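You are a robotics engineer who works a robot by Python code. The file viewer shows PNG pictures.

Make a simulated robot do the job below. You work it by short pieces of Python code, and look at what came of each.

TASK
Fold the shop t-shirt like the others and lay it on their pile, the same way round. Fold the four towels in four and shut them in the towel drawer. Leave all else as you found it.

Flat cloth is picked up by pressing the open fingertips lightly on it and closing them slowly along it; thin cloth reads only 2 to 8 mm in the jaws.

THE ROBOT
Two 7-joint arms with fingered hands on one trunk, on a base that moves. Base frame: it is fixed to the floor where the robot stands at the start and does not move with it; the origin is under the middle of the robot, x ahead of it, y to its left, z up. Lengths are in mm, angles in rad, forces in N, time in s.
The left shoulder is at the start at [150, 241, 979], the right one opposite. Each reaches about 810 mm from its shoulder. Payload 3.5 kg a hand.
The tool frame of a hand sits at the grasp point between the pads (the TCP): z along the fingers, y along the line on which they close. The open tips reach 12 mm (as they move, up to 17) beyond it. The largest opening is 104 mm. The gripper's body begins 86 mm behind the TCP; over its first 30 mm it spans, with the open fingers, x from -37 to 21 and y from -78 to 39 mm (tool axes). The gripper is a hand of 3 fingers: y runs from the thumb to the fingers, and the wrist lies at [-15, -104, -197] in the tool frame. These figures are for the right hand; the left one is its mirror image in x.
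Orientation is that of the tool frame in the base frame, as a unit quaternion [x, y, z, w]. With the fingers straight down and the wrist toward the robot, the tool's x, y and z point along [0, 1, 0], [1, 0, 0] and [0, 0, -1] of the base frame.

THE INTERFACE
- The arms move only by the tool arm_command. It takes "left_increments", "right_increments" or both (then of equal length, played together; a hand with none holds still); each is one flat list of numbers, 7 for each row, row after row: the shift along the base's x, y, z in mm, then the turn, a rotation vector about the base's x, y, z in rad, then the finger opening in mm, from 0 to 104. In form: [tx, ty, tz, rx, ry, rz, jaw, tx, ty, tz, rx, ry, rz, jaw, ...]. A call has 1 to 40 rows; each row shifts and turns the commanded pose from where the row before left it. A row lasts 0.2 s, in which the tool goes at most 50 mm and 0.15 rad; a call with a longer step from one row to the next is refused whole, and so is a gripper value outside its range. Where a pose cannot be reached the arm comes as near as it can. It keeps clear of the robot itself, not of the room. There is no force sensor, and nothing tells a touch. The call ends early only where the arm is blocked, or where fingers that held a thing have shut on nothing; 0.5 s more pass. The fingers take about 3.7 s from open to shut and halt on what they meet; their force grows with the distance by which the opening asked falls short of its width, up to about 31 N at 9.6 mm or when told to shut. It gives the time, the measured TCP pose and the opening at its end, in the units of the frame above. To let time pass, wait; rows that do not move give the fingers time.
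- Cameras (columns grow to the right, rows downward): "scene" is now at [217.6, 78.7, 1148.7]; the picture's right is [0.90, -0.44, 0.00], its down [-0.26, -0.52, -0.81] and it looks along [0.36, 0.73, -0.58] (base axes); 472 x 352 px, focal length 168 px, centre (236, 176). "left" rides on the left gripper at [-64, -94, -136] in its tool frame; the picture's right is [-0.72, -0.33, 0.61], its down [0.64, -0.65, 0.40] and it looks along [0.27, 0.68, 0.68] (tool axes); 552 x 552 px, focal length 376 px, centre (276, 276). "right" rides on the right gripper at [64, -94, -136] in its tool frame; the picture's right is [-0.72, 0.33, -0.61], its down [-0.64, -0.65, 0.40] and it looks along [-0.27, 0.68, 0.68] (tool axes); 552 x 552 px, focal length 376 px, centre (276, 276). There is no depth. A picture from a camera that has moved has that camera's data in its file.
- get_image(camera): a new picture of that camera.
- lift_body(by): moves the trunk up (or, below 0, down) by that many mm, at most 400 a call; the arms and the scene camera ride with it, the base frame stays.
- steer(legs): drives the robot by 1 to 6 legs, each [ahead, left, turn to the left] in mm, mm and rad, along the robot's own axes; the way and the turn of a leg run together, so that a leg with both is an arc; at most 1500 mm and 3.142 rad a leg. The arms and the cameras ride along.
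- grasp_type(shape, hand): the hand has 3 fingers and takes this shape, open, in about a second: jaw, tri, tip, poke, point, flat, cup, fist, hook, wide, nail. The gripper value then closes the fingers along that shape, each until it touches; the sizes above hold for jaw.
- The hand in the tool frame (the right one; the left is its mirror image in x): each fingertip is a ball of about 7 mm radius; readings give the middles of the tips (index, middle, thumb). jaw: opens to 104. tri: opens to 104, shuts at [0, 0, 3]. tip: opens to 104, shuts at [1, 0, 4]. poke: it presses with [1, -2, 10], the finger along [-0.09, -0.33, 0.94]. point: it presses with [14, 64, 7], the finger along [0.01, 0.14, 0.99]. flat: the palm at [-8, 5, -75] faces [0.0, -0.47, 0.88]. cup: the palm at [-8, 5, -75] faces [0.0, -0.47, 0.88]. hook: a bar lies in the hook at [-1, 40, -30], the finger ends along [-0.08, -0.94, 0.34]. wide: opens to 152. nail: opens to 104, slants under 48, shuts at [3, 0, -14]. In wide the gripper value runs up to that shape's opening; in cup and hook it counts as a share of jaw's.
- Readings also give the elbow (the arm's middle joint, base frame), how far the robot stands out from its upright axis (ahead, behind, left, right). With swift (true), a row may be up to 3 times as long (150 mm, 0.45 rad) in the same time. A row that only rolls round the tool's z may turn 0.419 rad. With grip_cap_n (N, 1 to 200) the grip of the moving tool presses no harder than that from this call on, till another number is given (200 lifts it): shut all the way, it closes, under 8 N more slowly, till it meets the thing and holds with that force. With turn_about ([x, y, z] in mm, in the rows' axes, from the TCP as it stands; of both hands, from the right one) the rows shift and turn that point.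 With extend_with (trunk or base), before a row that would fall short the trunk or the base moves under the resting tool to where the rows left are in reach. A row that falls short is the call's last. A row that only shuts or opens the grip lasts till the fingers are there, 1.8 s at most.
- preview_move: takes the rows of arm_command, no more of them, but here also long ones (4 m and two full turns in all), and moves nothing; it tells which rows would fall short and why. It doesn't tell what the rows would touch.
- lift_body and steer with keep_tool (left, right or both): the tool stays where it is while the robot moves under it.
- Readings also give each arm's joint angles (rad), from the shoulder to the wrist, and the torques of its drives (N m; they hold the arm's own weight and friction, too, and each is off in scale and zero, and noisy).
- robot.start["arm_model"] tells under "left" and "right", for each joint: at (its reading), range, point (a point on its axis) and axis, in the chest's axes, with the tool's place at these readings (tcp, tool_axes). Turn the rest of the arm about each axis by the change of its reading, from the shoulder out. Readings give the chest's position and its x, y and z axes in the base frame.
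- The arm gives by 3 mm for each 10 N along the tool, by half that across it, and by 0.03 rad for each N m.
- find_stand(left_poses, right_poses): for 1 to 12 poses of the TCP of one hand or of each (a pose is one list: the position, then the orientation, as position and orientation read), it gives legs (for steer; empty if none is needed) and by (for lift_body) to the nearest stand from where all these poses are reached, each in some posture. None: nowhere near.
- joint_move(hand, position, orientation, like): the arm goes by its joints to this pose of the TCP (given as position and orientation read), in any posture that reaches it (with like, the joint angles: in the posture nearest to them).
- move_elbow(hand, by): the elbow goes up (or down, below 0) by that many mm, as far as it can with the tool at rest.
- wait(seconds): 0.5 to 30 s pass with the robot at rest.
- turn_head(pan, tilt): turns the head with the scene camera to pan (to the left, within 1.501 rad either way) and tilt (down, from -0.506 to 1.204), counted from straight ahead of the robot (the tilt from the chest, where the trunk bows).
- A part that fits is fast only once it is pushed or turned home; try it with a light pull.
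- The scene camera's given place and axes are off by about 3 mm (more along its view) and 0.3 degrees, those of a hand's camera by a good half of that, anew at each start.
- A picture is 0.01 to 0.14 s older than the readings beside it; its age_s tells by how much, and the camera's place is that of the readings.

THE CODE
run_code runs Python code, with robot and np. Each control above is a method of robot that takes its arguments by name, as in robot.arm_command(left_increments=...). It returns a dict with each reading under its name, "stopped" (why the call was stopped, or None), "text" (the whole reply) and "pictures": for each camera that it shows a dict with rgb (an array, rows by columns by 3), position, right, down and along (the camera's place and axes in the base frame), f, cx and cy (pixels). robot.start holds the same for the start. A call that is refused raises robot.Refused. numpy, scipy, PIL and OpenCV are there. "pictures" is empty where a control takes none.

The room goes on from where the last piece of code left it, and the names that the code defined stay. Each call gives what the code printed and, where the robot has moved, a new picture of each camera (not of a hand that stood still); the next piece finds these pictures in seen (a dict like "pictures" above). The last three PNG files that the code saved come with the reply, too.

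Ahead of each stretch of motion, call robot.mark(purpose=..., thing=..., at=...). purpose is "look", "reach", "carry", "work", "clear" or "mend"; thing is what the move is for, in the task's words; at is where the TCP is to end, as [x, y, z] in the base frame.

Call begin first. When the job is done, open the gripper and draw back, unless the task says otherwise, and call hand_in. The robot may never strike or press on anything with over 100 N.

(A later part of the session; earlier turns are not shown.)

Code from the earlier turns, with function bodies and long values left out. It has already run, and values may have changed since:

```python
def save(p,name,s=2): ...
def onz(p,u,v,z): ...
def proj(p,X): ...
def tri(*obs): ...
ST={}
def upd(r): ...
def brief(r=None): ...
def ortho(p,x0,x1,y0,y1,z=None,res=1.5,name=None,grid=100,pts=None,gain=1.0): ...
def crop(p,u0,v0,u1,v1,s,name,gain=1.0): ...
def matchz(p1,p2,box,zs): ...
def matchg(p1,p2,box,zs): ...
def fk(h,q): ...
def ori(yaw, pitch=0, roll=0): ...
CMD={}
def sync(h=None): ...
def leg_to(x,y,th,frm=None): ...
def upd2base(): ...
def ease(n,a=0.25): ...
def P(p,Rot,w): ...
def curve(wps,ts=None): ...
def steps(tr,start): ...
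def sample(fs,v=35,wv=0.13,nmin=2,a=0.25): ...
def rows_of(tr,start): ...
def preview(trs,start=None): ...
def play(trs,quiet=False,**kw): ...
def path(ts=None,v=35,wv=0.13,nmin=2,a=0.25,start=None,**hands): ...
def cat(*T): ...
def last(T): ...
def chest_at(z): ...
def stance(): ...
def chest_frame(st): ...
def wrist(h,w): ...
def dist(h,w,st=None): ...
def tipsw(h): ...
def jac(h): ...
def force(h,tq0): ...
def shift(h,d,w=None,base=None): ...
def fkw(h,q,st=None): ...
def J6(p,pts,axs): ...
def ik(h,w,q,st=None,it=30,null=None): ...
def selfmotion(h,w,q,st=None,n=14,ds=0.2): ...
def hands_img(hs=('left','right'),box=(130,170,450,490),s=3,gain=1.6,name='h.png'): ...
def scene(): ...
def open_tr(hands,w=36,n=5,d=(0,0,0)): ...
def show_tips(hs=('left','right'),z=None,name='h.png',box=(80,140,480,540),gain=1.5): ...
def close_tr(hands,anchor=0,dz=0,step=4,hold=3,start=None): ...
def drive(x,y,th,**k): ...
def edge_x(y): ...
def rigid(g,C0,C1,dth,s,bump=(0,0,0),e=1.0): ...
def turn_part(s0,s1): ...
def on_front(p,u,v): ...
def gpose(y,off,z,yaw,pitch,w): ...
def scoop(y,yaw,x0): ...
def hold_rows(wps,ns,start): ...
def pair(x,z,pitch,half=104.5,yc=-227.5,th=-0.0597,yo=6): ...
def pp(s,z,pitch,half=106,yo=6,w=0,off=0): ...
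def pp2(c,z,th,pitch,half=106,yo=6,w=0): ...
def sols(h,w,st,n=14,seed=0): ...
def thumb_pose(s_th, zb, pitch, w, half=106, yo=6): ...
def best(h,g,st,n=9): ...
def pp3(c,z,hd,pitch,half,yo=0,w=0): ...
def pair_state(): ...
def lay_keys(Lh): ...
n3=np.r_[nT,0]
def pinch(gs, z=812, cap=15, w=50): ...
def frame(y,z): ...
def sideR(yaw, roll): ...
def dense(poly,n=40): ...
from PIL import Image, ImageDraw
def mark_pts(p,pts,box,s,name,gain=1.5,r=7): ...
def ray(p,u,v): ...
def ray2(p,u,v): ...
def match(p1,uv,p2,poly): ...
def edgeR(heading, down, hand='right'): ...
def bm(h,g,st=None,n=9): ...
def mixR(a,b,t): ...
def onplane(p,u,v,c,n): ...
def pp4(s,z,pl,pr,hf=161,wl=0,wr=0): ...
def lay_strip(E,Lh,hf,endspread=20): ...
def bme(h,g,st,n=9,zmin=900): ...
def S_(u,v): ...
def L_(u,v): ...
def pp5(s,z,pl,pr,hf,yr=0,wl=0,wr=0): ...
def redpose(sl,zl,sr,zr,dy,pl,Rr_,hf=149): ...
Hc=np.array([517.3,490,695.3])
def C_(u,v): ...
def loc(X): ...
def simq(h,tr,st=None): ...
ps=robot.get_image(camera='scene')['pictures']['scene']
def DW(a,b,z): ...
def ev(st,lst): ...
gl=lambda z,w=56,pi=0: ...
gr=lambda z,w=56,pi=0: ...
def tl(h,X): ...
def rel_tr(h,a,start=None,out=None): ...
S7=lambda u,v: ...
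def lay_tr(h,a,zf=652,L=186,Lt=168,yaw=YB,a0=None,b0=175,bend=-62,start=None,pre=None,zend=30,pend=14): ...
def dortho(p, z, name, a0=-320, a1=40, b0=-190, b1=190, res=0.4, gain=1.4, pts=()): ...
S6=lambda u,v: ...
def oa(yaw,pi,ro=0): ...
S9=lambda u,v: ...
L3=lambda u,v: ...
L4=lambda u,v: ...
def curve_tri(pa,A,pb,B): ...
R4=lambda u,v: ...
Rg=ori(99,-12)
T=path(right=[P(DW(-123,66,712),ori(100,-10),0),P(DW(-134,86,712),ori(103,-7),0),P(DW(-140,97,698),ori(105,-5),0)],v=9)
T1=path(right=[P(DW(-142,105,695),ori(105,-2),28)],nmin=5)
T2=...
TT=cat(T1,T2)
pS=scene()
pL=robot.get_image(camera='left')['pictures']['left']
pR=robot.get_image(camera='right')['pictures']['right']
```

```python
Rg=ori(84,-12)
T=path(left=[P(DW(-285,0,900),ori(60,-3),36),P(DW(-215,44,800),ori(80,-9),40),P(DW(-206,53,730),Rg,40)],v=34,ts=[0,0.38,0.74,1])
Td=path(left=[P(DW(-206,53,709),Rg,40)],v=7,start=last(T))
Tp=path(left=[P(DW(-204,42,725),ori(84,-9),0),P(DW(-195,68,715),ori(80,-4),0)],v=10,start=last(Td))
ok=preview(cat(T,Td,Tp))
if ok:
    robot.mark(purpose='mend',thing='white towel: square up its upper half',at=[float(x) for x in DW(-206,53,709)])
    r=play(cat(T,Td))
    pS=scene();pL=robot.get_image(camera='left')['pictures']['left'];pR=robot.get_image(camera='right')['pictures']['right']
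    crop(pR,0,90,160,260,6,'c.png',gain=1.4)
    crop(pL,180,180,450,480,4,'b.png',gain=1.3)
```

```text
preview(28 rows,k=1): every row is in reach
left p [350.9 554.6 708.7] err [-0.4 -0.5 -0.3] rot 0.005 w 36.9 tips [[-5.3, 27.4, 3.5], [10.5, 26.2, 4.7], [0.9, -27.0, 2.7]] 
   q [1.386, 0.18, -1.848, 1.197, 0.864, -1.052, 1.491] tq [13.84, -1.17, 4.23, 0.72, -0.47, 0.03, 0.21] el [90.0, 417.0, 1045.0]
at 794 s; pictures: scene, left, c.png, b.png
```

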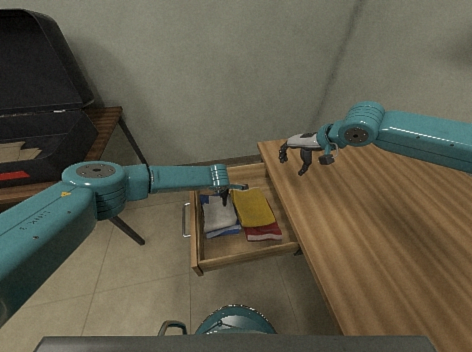

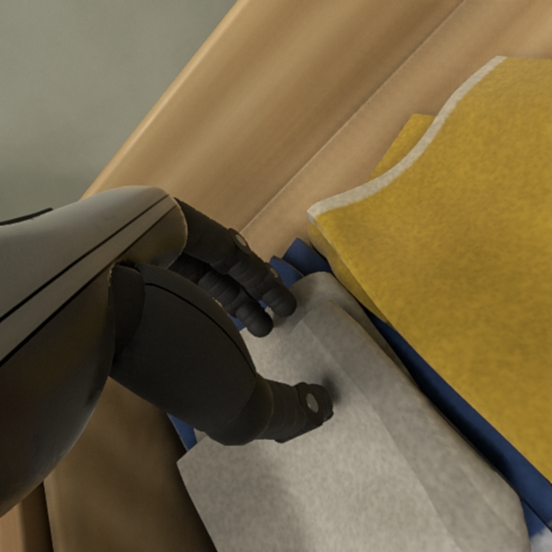

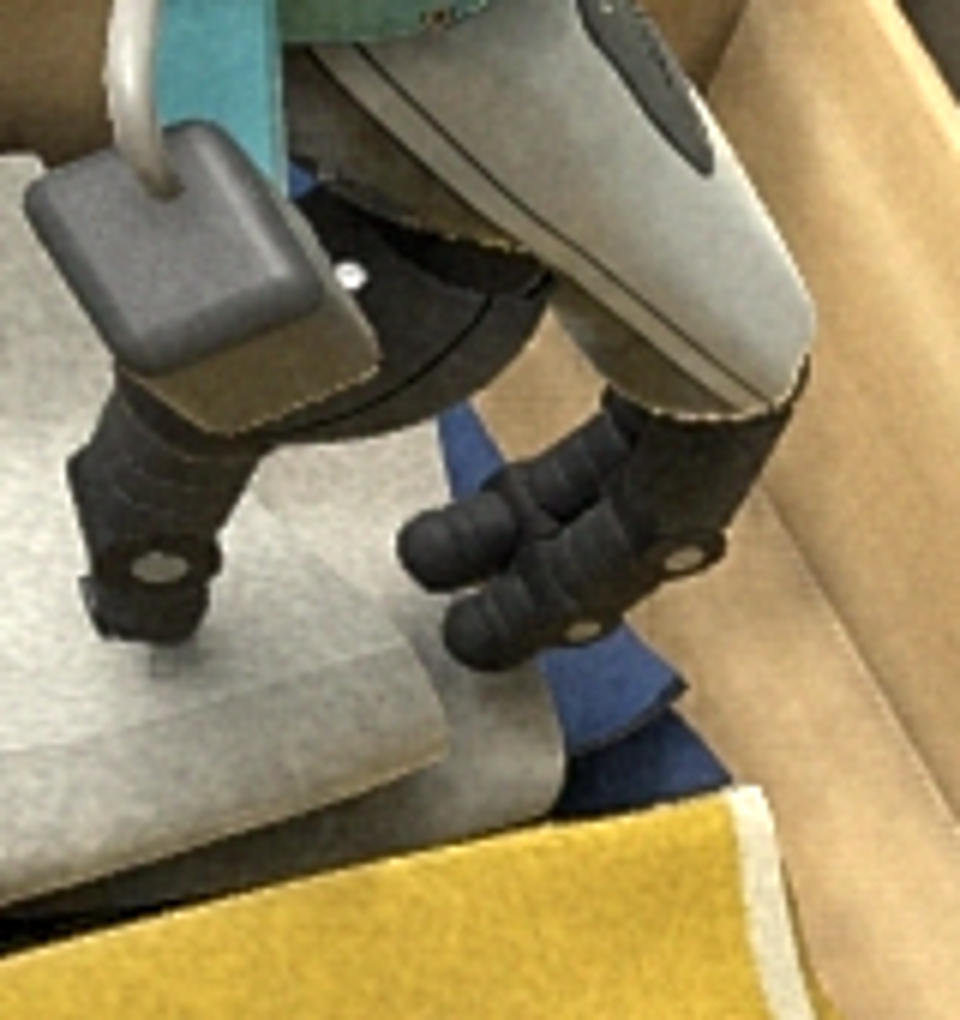

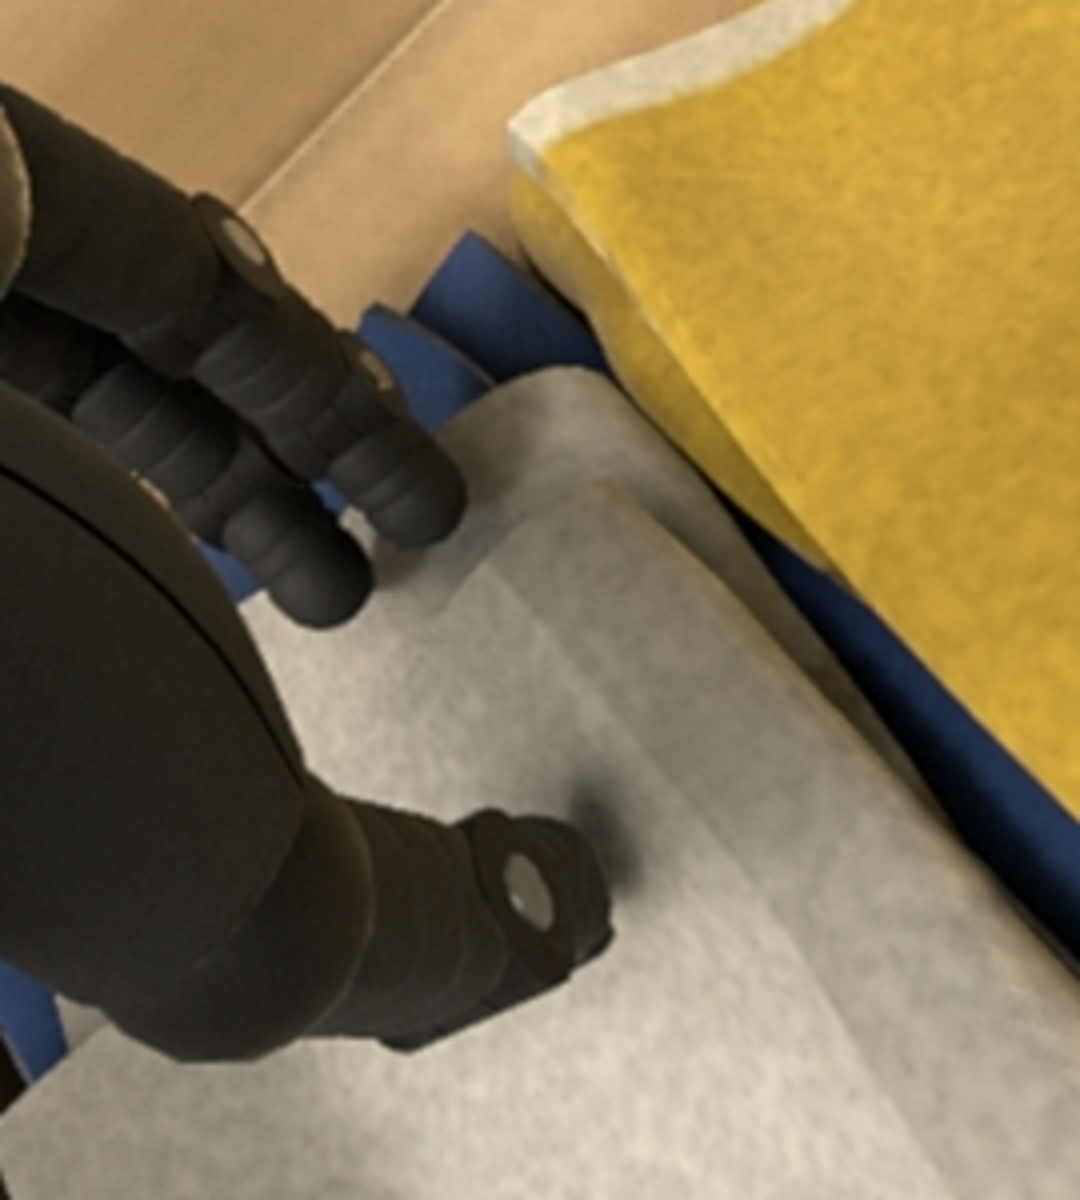

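```python
l4=lambda u,v:(180+u/4,180+v/4);r6=lambda u,v:(u/6,90+v/6)
for n,a,b in(('hem band',l4(487,565),r6(405,642)),('hem corner',l4(600,482),r6(445,748)),('low corner',l4(580,368),r6(565,795)),('low band',l4(440,432),r6(535,655)),('blue corner',l4(378,304),r6(688,686))):
    X,e=tri((pL,*a),(pR,*b));print(n,loc(X),e)
for t in ST['left']['tips']: print(loc(ST['left']['p']+ST['left']['R'].apply(t)))
```

```text
hem band [-186.    49.   730.5] [array([0.4, 0.6]), array([ 0.3, -0.1])]
hem corner [-175.1   54.7  714.2] [array([1.2, 1.5]), array([ 0.9, -0.3])]
low corner [-172.8   80.1  691.8] [array([0.1, 0.2]), array([ 0.1, -0. ])]
low band [-185.6   72.   719.3] [array([-1.6, -1.2]), array([-0.8,  0.5])]
blue corner [-192.2  116.3  684.5] [array([-1.2, -0.6]), array([-0.5,  0.5])]
[-199.9   78.3  699.6]
[-215.8   77.5  698.7]
[-208.3   25.5  711.6]
at 794 s; pictures: none, as the robot has not moved
```

```python
T=path(left=[P(DW(-206,53,706.5),Rg,38)],nmin=1)
T=cat(T,close_tr(('left',),anchor=-1,dz=-2.5,start=last(T)))
r=play(T,grip_cap_n=12)
pS=scene();pL=robot.get_image(camera='left')['pictures']['left'];pR=robot.get_image(camera='right')['pictures']['right']
crop(pR,0,90,160,260,6,'c.png',gain=1.4)
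crop(pL,180,180,450,480,4,'b.png',gain=1.3)
print(loc(CMD['left']['p']))
```

```text
left p [348.8 538.3 703.8] err [-0.8 -0.8 -0.2] rot 0.005 w 5.6 tips [[-6.0, 7.4, 3.7], [11.0, 7.7, 2.7], [-0.5, -8.2, 2.5]] 
   q [1.372, 0.199, -1.854, 1.267, 0.82, -1.08, 1.55] tq [13.46, -1.57, 4.45, 0.48, -0.31, 0.0, 0.14] el [84.0, 416.0, 1042.0]
[-206.7   36.9  704. ]
at 798 s; pictures: scene, left, c.png, b.png
```

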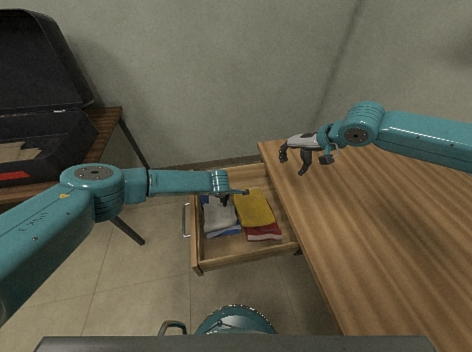

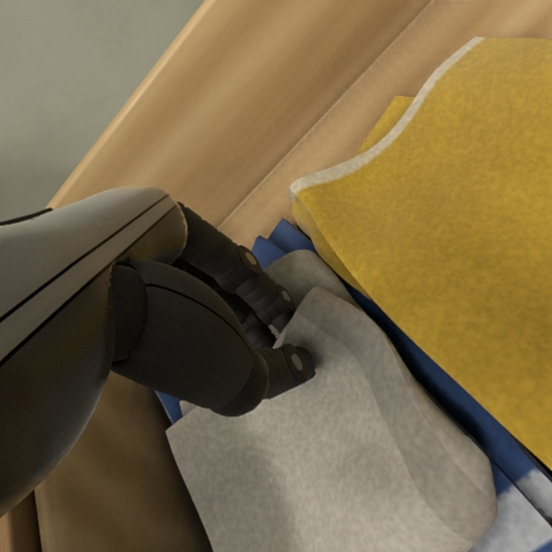

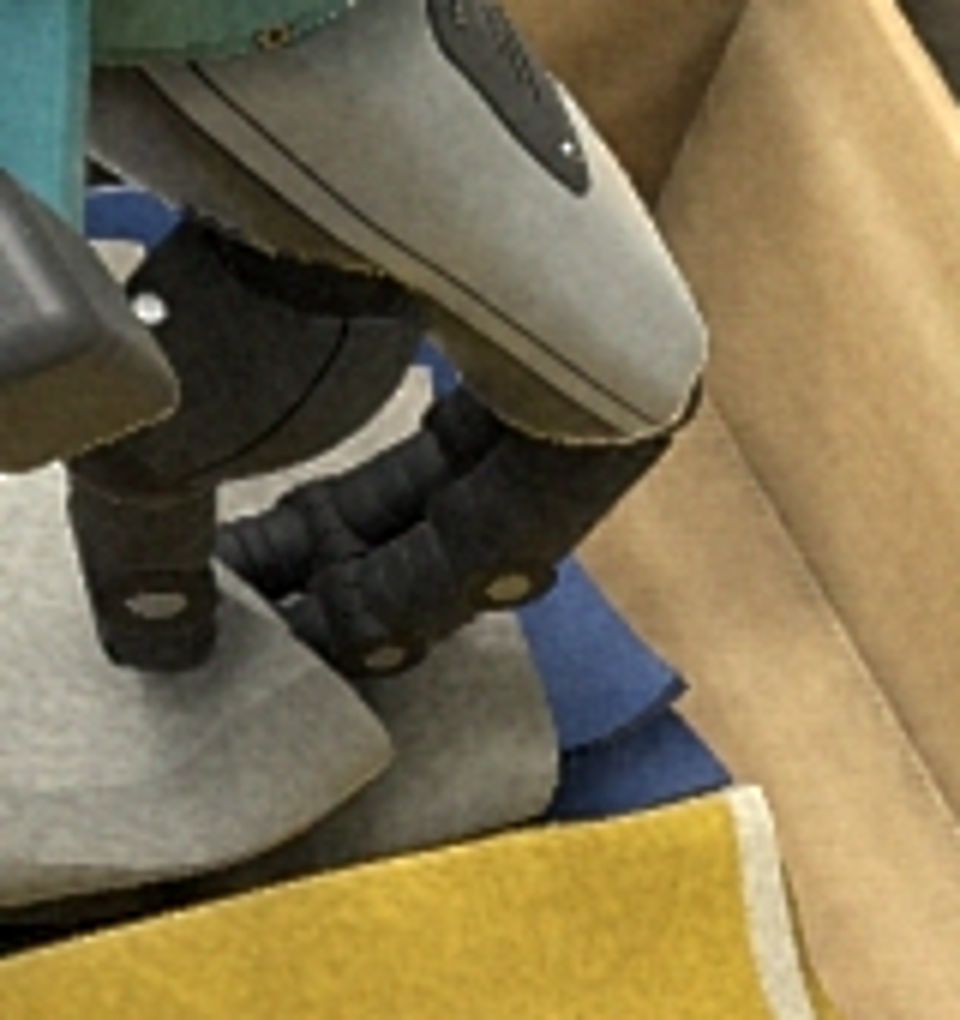

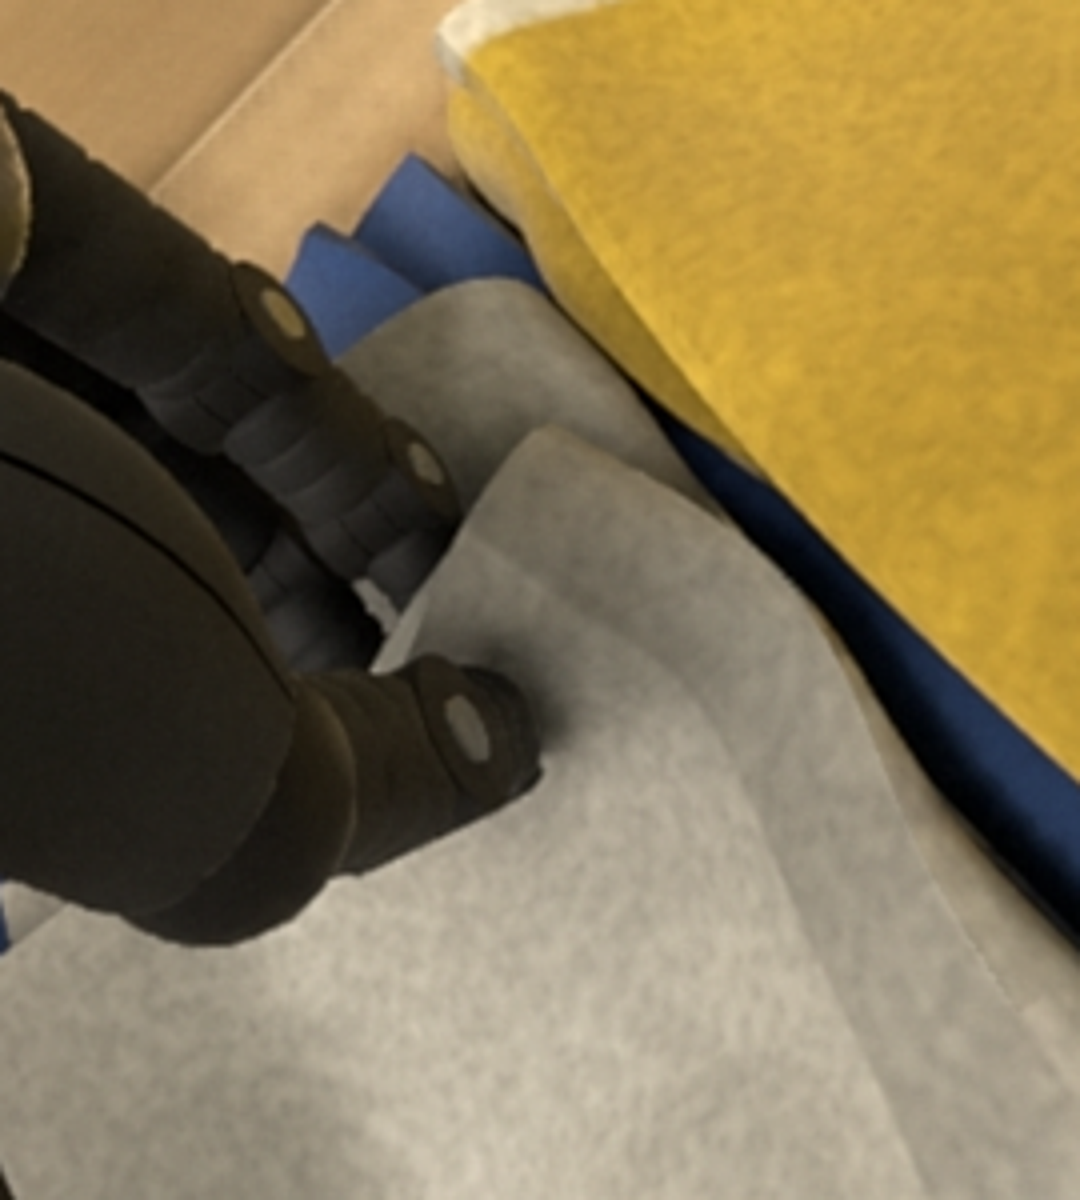

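```python
T=path(left=[P(DW(-206,42,722),ori(83,-10),0),P(DW(-203,60,722),ori(81,-7),0),P(DW(-200,72,711),ori(79,-5),0)],v=9)
assert preview(T)
r=play(T,grip_cap_n=12)
pS=scene();pL=robot.get_image(camera='left')['pictures']['left'];pR=robot.get_image(camera='right')['pictures']['right']
crop(pR,0,90,160,260,6,'c.png',gain=1.4)
dortho(pS,700,'d.png',-320,20,-160,180,res=0.4)
```

```text
preview(9 rows,k=1): every row is in reach
left p [358.1 573.4 710.9] err [-0.3 -0.3 -0.1] rot 0.005 w 5.2 tips [[-5.8, 7.7, 4.3], [11.0, 7.7, 2.7], [-0.5, -8.2, 2.5]] 
   q [1.395, 0.183, -1.887, 1.213, 0.726, -0.983, 1.52] tq [13.92, -1.0, 4.27, 0.25, -0.54, 0.07, 0.15] el [89.0, 418.0, 1046.0]
at 800 s; pictures: scene, left, c.png, d.png
```

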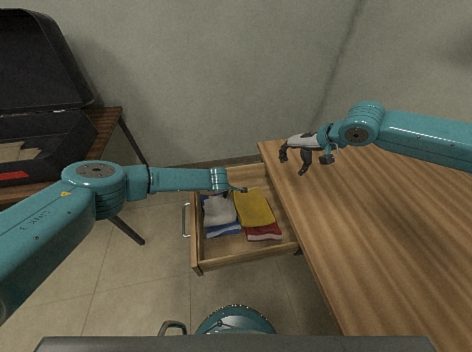

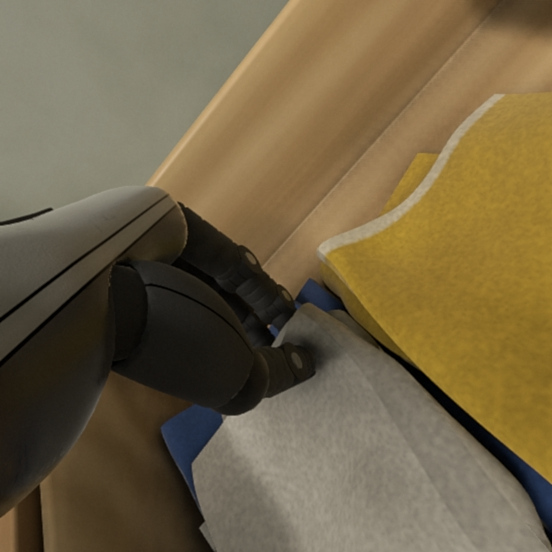

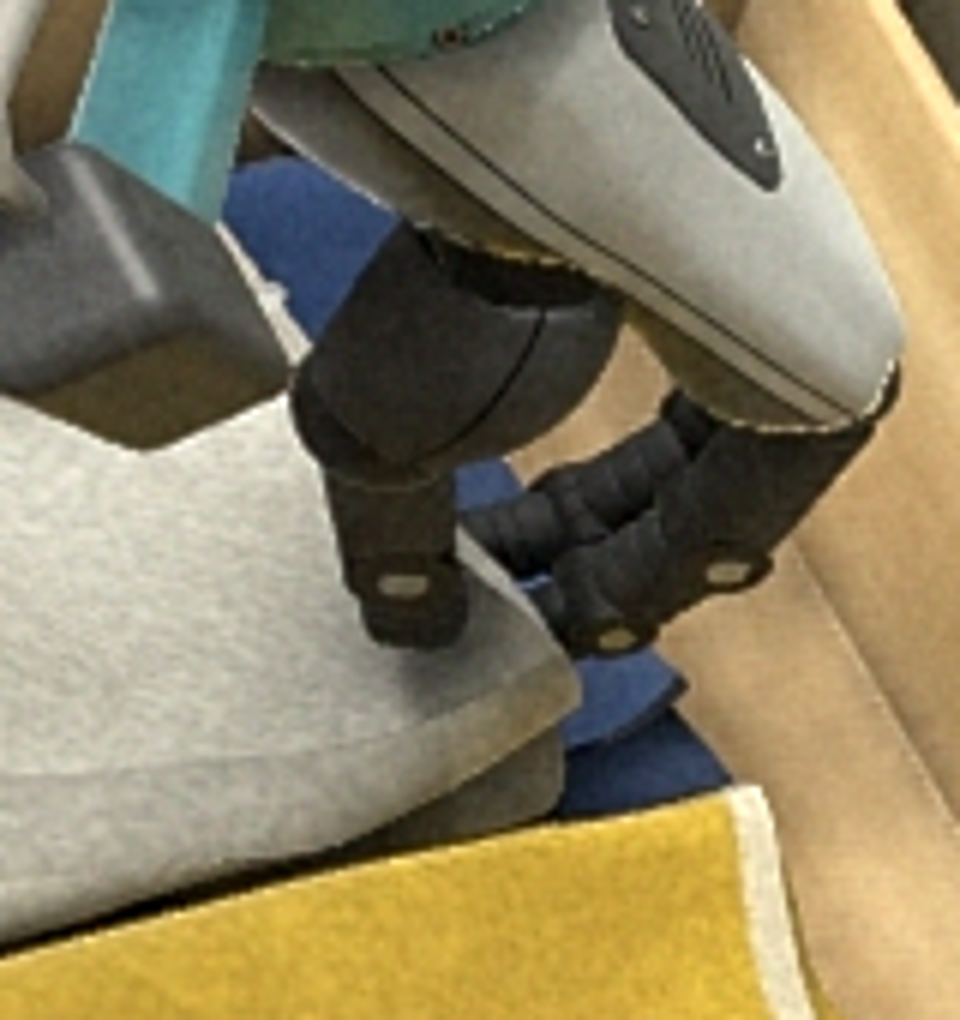

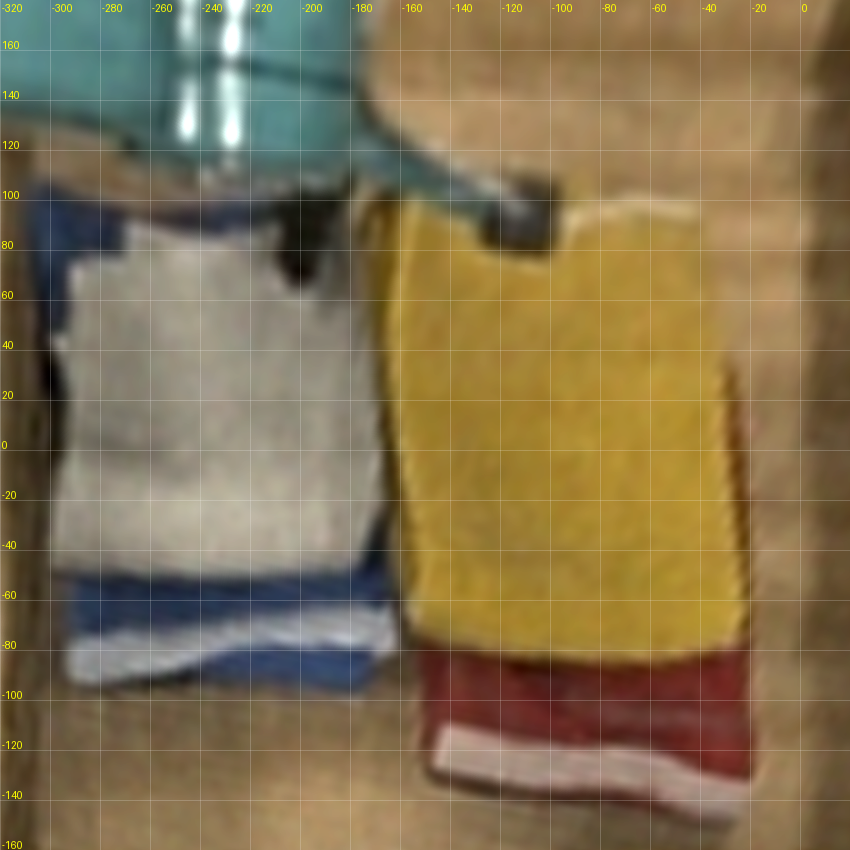

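```python
def in_tool_plane(p,u,v,h,x):
    d=ST[h]['R'].inv().apply(ray(p,u,v));o=ST[h]['R'].inv().apply(np.array(p['position'])-ST[h]['p'])
    return (o+d*(x-o[0])/d[0]).round(0)
for n,uv in(('DIP',(615,637)),('PIP',(725,570)),('DIP out',(640,655)),('PIP out',(770,580)),('prox out',(830,490)),('MCP out',(900,385)),('back',(830,160))):
    print(n,in_tool_plane(pR,*r6(*uv),'left',-10))
T1=path(left=[P(DW(-199,80,709),ori(79,-2),28)],nmin=5)
T2=path(left=[P(DW(-198,88,725),ori(79,4),32),P(DW(-205,78,795),ori(76,5),36),P(DW(-290,25,890),ori(58,3),26),P(DW(-395,-25,905),ori(32,6),12)],v=34,start=last(T1),ts=[0,0.13,0.32,0.66,1])
TT=cat(T1,T2)
assert preview(TT)
robot.mark(purpose='clear',thing='white towel',at=[float(x) for x in DW(-395,-25,905)])
r=play(TT)
pS=scene();pL=robot.get_image(camera='left')['pictures']['left'];pR=robot.get_image(camera='right')['pictures']['right']
crop(pL,280,70,552,420,3,'c.png',gain=1.3)
dortho(pS,695,'d.png',-400,20,-200,200,res=0.45)
```

```text
DIP [-10.  18.  -8.]
PIP [-10.  30. -29.]
DIP out [-10.  25.  -2.]
PIP out [-10.  39. -26.]
prox out [-10.  38. -53.]
MCP out [-10.  37. -81.]
back [ -10.    2. -125.]
preview(23 rows,k=1): every row is in reach
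left p [157.1 487.9 904.7] err [-0.9 -0.6 -0.3] rot 0.004 w 15.7 tips [[-5.3, 9.8, 1.9], [11.4, 15.1, 2.5], [-0.8, -8.1, 1.3]] 
   q [2.005, 1.269, -2.128, 2.248, 1.161, -0.564, 0.394] tq [8.13, -2.66, 5.3, -0.19, -0.02, 0.42, 0.19] el [-198.0, 318.0, 1171.9]
at 805 s; pictures: scene, left, c.png, d.png
```

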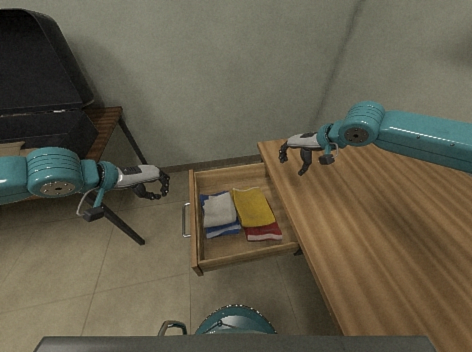

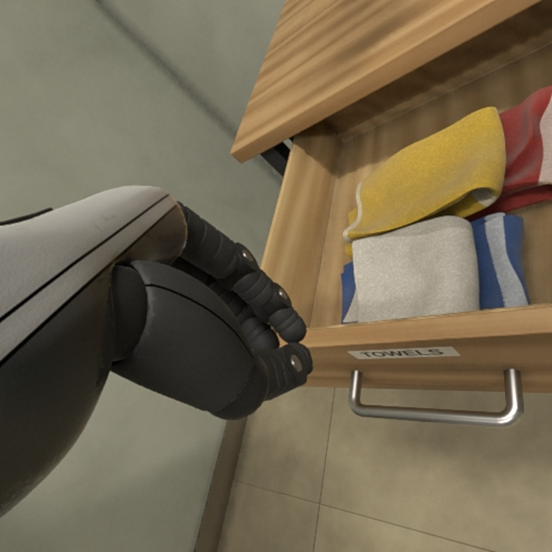

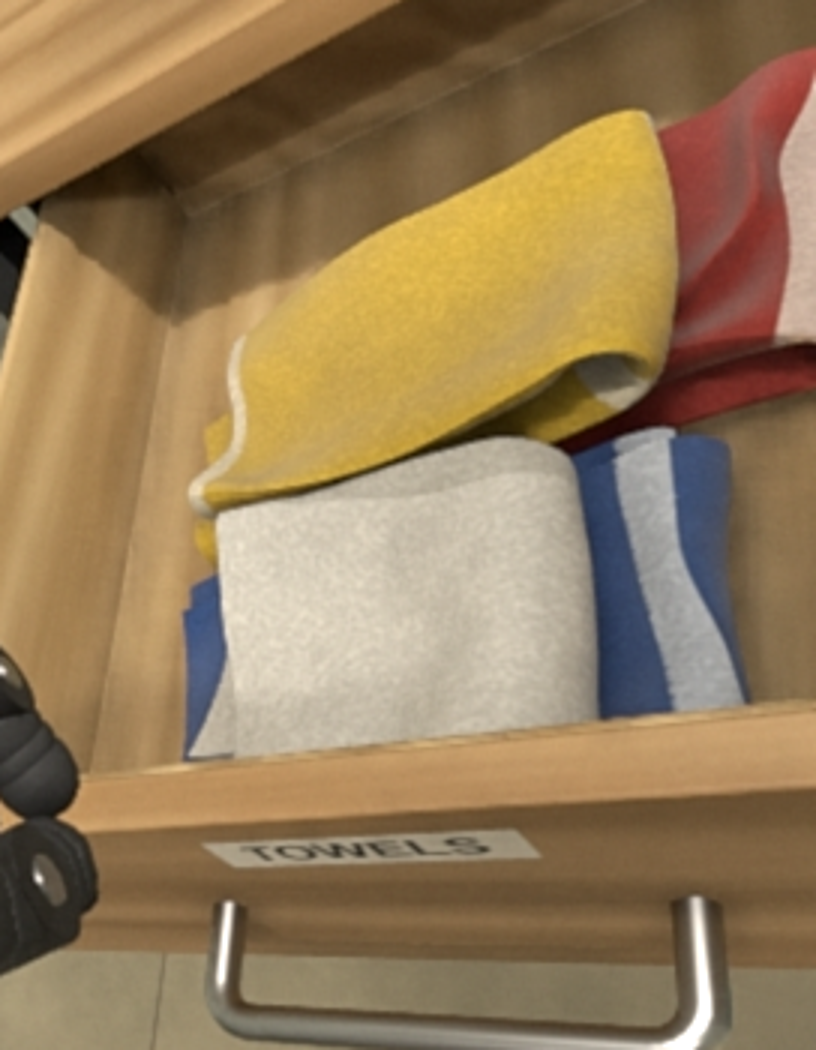

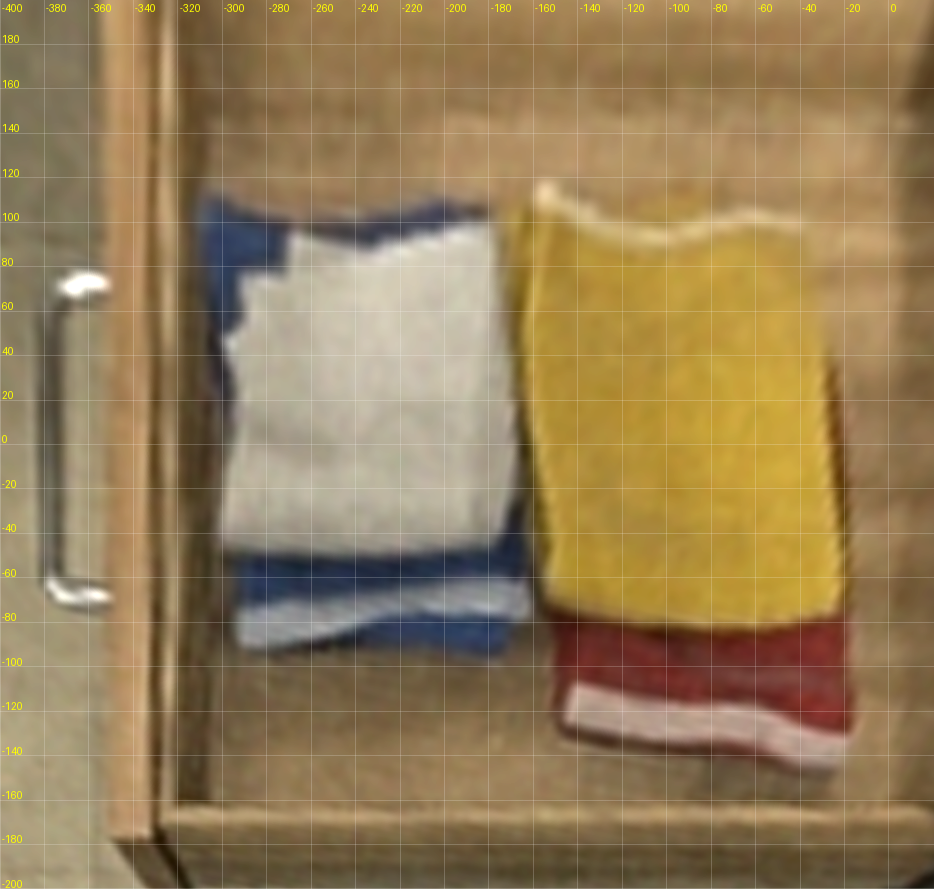

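```python
crop(pS,175,195,205,245,16,'a.png',gain=1.6)
for z in(686,692,698):
    print(z,'L',loc(onz(pL,395,412,z)),loc(onz(pL,480,418,z)),'S',loc(onz(pS,184.3,220,z)))
Rp=ori(9,8)
T=path(left=[P(DW(-438,-14,800),ori(18,8),0),P(DW(-444,-10,690),Rp,0),P(DW(-428,-10,648),Rp,0)],v=34,ts=[0,0.38,0.75,1])
Tp=path(left=[P(DW(-100,-10,648),Rp,0)],v=26,start=last(T))
Te=path(left=[P(DW(-74,-10,648),Rp,0)],v=8,start=last(Tp))
TT=cat(T,Tp,Te)
preview(TT)
Q=simq('left',TT['left'])
for q,w in list(zip(Q,TT['left']))[::4]+[(Q[-1],TT['left'][-1])]:
    p,M,pts,axs=fkw('left',q);print(loc(w['p']).round(0),q.round(2),'wr',loc(pts[5]).round(0),'el',pts[3].round(0))
```

```text
686 L [-372.2   30.2  686. ] [-372.2  -42.9  686. ] S [-377.     4.5  686. ]
692 L [-373.5   27.2  692. ] [-373.5  -44.6  692. ] S [-375.6    1.1  692. ]
698 L [-374.8   24.2  698. ] [-374.7  -46.3  698. ] S [-374.2   -2.2  698. ]
preview(35 rows,k=1): every row is in reach
[-399.  -24.  899.] [ 2.    1.27 -2.14  2.23  1.19 -0.54  0.34] wr [-510.  -82. 1084.] el [-198.  317. 1170.]
[-437.  -14.  808.] [ 1.77  1.23 -2.2   1.93  1.97 -0.29 -0.77] wr [-563.  -50.  989.] el [-192.  325. 1143.]
[-444.  -10.  691.] [ 1.17  1.05 -1.77  1.49  2.46 -0.43 -1.58] wr [-575.  -24.  872.] el [-157.  340. 1058.]
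[-428.  -10.  648.] [ 1.05  0.93 -1.71  1.34  2.52 -0.43 -1.69] wr [-559.  -23.  829.] el [-132.  344. 1024.]
[-374.  -10.  648.] [ 1.13  0.82 -1.81  1.37  2.47 -0.31 -1.55] wr [-505.  -23.  829.] el [-105.  364. 1022.]
[-276.  -10.  648.] [ 1.27  0.57 -2.02  1.34  2.46 -0.14 -1.33] wr [-407.  -23.  829.] el [ -33.  399. 1024.]
[-178.  -10.  648.] [ 1.33  0.27 -2.14  1.17  2.53 -0.06 -1.18] wr [-309.  -23.  829.] el [  57.  411. 1024.]
[-105.  -10.  648.] [ 1.31  0.03 -2.17  0.92  2.58 -0.11 -1.12] wr [-236.  -23.  829.] el [ 127.  394. 1016.]
[-84. -10. 648.] [ 1.28 -0.04 -2.16  0.81  2.58 -0.15 -1.11] wr [-215.  -23.  829.] el [ 148.  384. 1010.]
[-74. -10. 648.] [ 1.27 -0.08 -2.16  0.76  2.59 -0.17 -1.11] wr [-205.  -23.  829.] el [ 157.  378. 1008.]
at 805 s; pictures: scene, a.png
```

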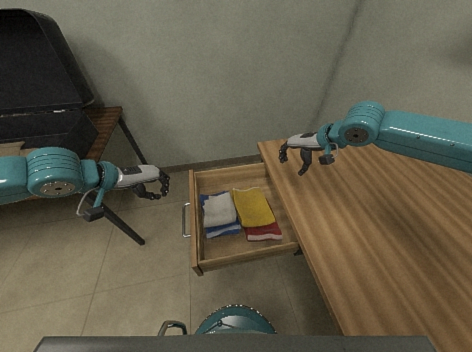

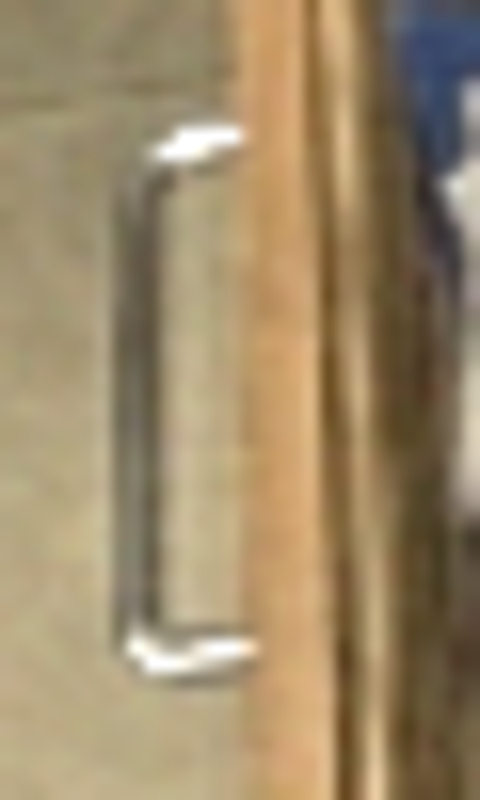

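```python
for yw,pi in((25,0),(25,5),(35,4),(15,-2)):
    Rp=ori(yw,pi)
    T=path(left=[P(DW(-438,-20,800),ori((yw+32)/2,pi),0),P(DW(-444,-18,690),Rp,0),P(DW(-428,-18,650),Rp,0)],v=34,ts=[0,0.38,0.75,1])
    Tp=path(left=[P(DW(-100,-18,650),Rp,0)],v=26,start=last(T))
    Te=path(left=[P(DW(-74,-18,650),Rp,0)],v=8,start=last(Tp))
    TT=cat(T,Tp,Te)
    Q=simq('left',TT['left']);print(yw,pi,'min',Q.min(0).round(2),'max',Q.max(0).round(2),int(dist('left',TT['left'][-1])))
```

```text
25 0 min [ 1.09 -0.04 -2.31  0.9   0.72 -0.55  0.14] max [ 2.    1.27 -1.67  2.23  1.22 -0.05  0.45] 548
25 5 min [ 0.92  0.02 -2.29  0.97  0.62 -0.55  0.05] max [ 1.99  1.29 -1.45  2.23  1.19  0.06  0.37] 540
35 4 min [ 1.02  0.   -2.21  1.01  0.33 -0.6   0.35] max [ 1.99  1.29 -1.66  2.24  1.16 -0.17  0.88] 536
15 -2 min [ 1.31 -0.25 -2.67  0.77  1.18 -0.55 -0.92] max [ 2.    1.26 -2.05  2.23  2.37  0.17  0.36] 559
at 805 s; pictures: none, as the robot has not moved
```

```python
Rp=ori(33,4)
T=path(left=[P(DW(-436,-26,800),ori(33,5),0),P(DW(-442,-26,690),Rp,0),P(DW(-424,-26,650),Rp,0)],v=34,ts=[0,0.38,0.75,1])
Tp=path(left=[P(DW(-98,-26,650),Rp,0)],v=24,start=last(T))
Te=path(left=[P(DW(-72,-26,650),Rp,0)],v=8,start=last(Tp))
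assert preview(cat(T,Tp,Te))
robot.mark(purpose='reach',thing='towel drawer handle',at=[float(x) for x in DW(-424,-26,650)])
r=play(T,quiet=True)
robot.mark(purpose='work',thing='push the towel drawer shut',at=[float(x) for x in DW(-76,-26,650)])
r=play(Tp)
tq_push=ST['left']['tq']
pS=scene();pL=robot.get_image(camera='left')['pictures']['left'];pR=robot.get_image(camera='right')['pictures']['right']
crop(pS,230,140,330,280,8,'a.png',gain=1.5)
```

```text
preview(36 rows,k=1): every row is in reach
left p [452.5 469.5 649.3] err [-1.9 -0.4 -0.7] rot 0.002 w 0.0 tips [[-6.1, 5.1, 3.8], [11.5, 3.4, 3.5], [1.4, -5.1, 1.8]] 
   q [1.016, 0.11, -1.611, 1.148, 0.41, -0.593, 0.78] tq [11.24, -4.73, 3.91, 2.87, -0.17, 0.84, 0.12] el [98.0, 359.0, 956.0]
at 812 s; pictures: scene, left, a.png
```

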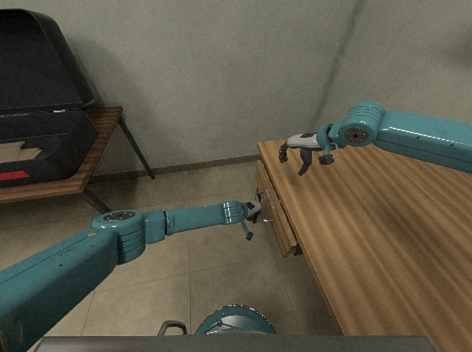

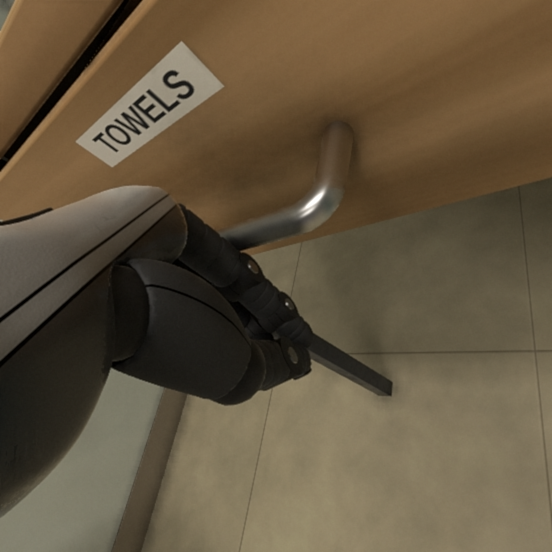

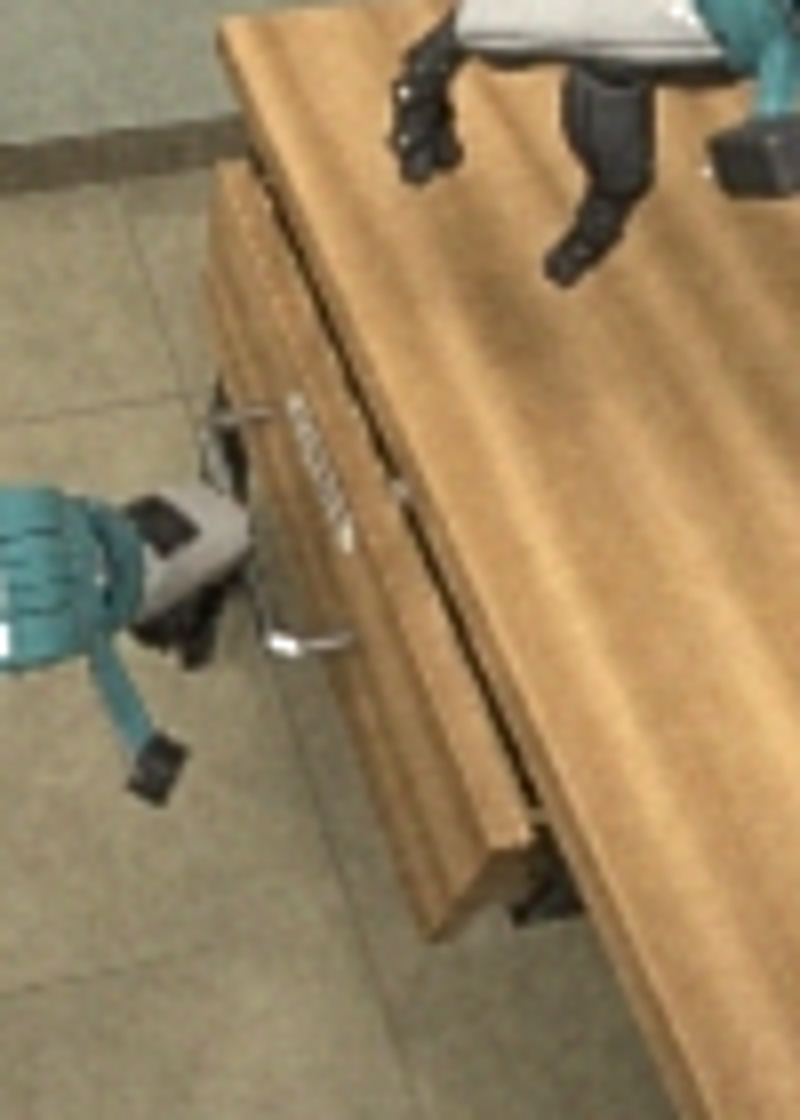

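```python
for z in(692,695,698): print(z,loc(onz(pL,270,229,z)),loc(onz(pS,230+262/8,140+600/8,z)))
print('front corner',loc(onz(pS,230+494/8,140+850/8,770)),'(open: %s)'%loc(onz(ps,474/3,930/3,770)))
```

```text
692 [-62.1 -40.5 692. ] [-63.3 -37.1 692. ]
695 [-65. -44. 695.] [-64.1 -38.6 695. ]
698 [-67.8 -47.4 698. ] [-64.9 -40.1 698. ]
front corner [ -27.3 -196.7  770. ] (open: [-295.4 -225.6  770. ])
at 812 s; pictures: none, as the robot has not moved
```

```python
T=path(left=[P(DW(-69,-26,650),Rp,0)],v=7)
assert preview(T)
r=play(T)
print('force vs sliding',force('left',tq_push),loc(ST['left']['p']))
pS=scene();pL=robot.get_image(camera='left')['pictures']['left']
crop(pS,230,140,330,280,8,'a.png',gain=1.5)
print(loc(onz(pL,270,229,695)))
```

```text
preview(6 rows,k=1): every row is in reach
left p [480.  468.5 649.4] err [-3.3  0.4 -0.6] rot 0.008 w 0.0 tips [[-5.9, 3.4, 4.8], [11.5, 3.4, 3.5], [1.4, -5.1, 1.8]] 
   q [1.018, 0.009, -1.606, 1.023, 0.433, -0.572, 0.756] tq [11.26, -7.51, 3.75, 3.74, -0.06, 1.35, 0.15] el [127.0, 351.0, 957.0]
force vs sliding [-3.8  0.6  1. ] [-72.3 -25.8 649.4]
[-37.2 -42.8 695. ]
at 814 s; pictures: scene, left, a.png
```

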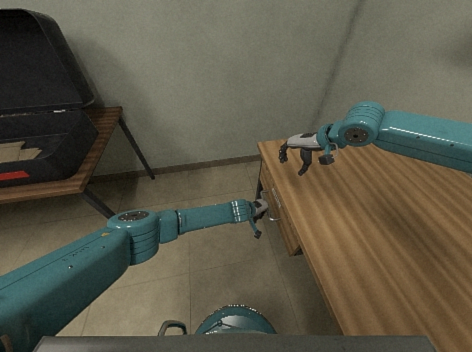

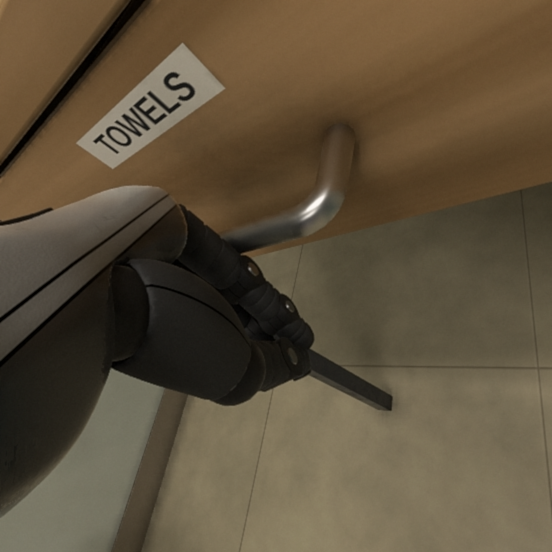

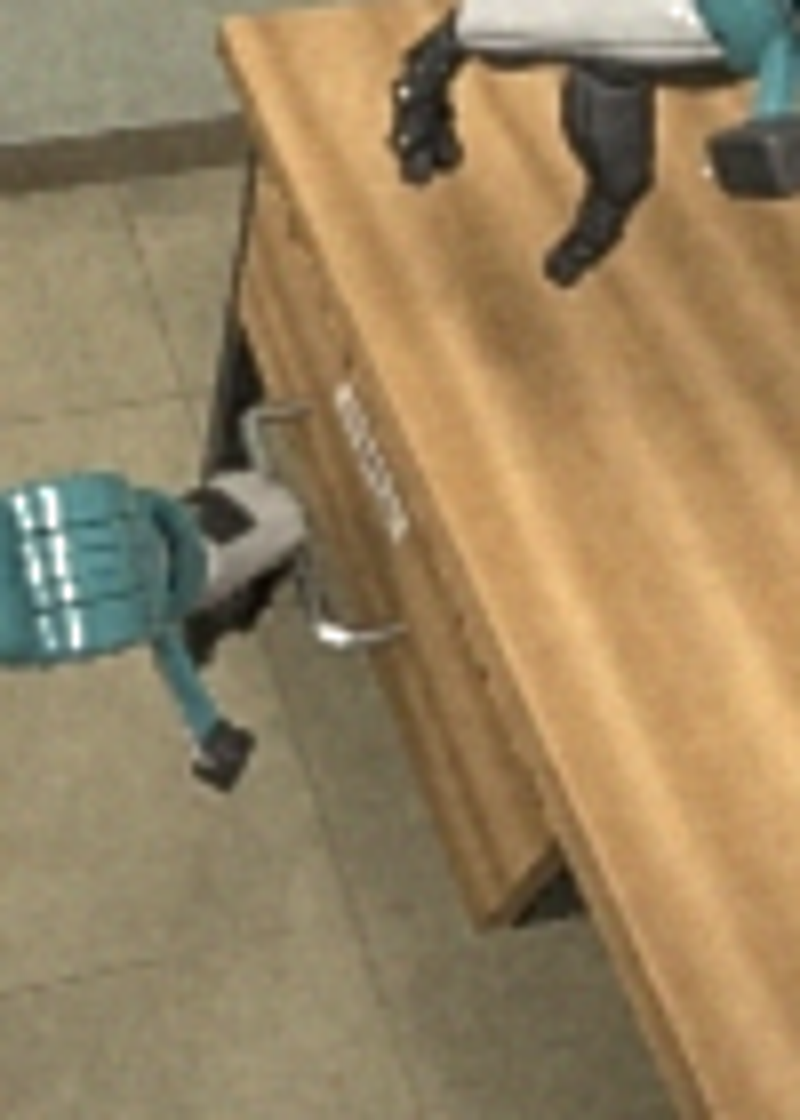

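```python
T=path(left=[P(DW(-125,-30,660),Rp,14),P(DW(-190,-45,770),ori(36,3),50),P(DW(-235,-60,900),ori(40,0),80)],v=34,ts=[0,0.28,0.64,1],nmin=14)
assert preview(T)
robot.mark(purpose='clear',thing='towel drawer',at=[float(x) for x in DW(-235,-60,900)])
r=play(T)
pS=scene();pL=robot.get_image(camera='left')['pictures']['left']
Image.fromarray(np.asarray(pS['rgb']).astype(np.uint8)).resize((1416,1056),Image.BICUBIC).save('s.png')
mark_pts(pL,[np.r_[Hc]+n3*b for b in(-50,0,50)],(250,200,552,552),3,'a.png',gain=1.3,r=5)
```

```text
preview(16 rows,k=1): every row is in reach
left p [314.7 443.3 899.9] err [-0.9 -0.7 -0.1] rot 0.004 w 81.3 tips [[-5.9, 47.1, 3.6], [11.4, 45.8, 4.2], [0.3, -47.4, 2.4]] 
   q [1.395, 0.668, -1.422, 2.215, 0.799, -1.269, 0.941] tq [11.23, -0.1, 5.37, 1.39, -0.34, 0.25, 0.17] el [-54.0, 413.0, 1075.0]
at 817 s; pictures: scene, left, s.png, a.png
```

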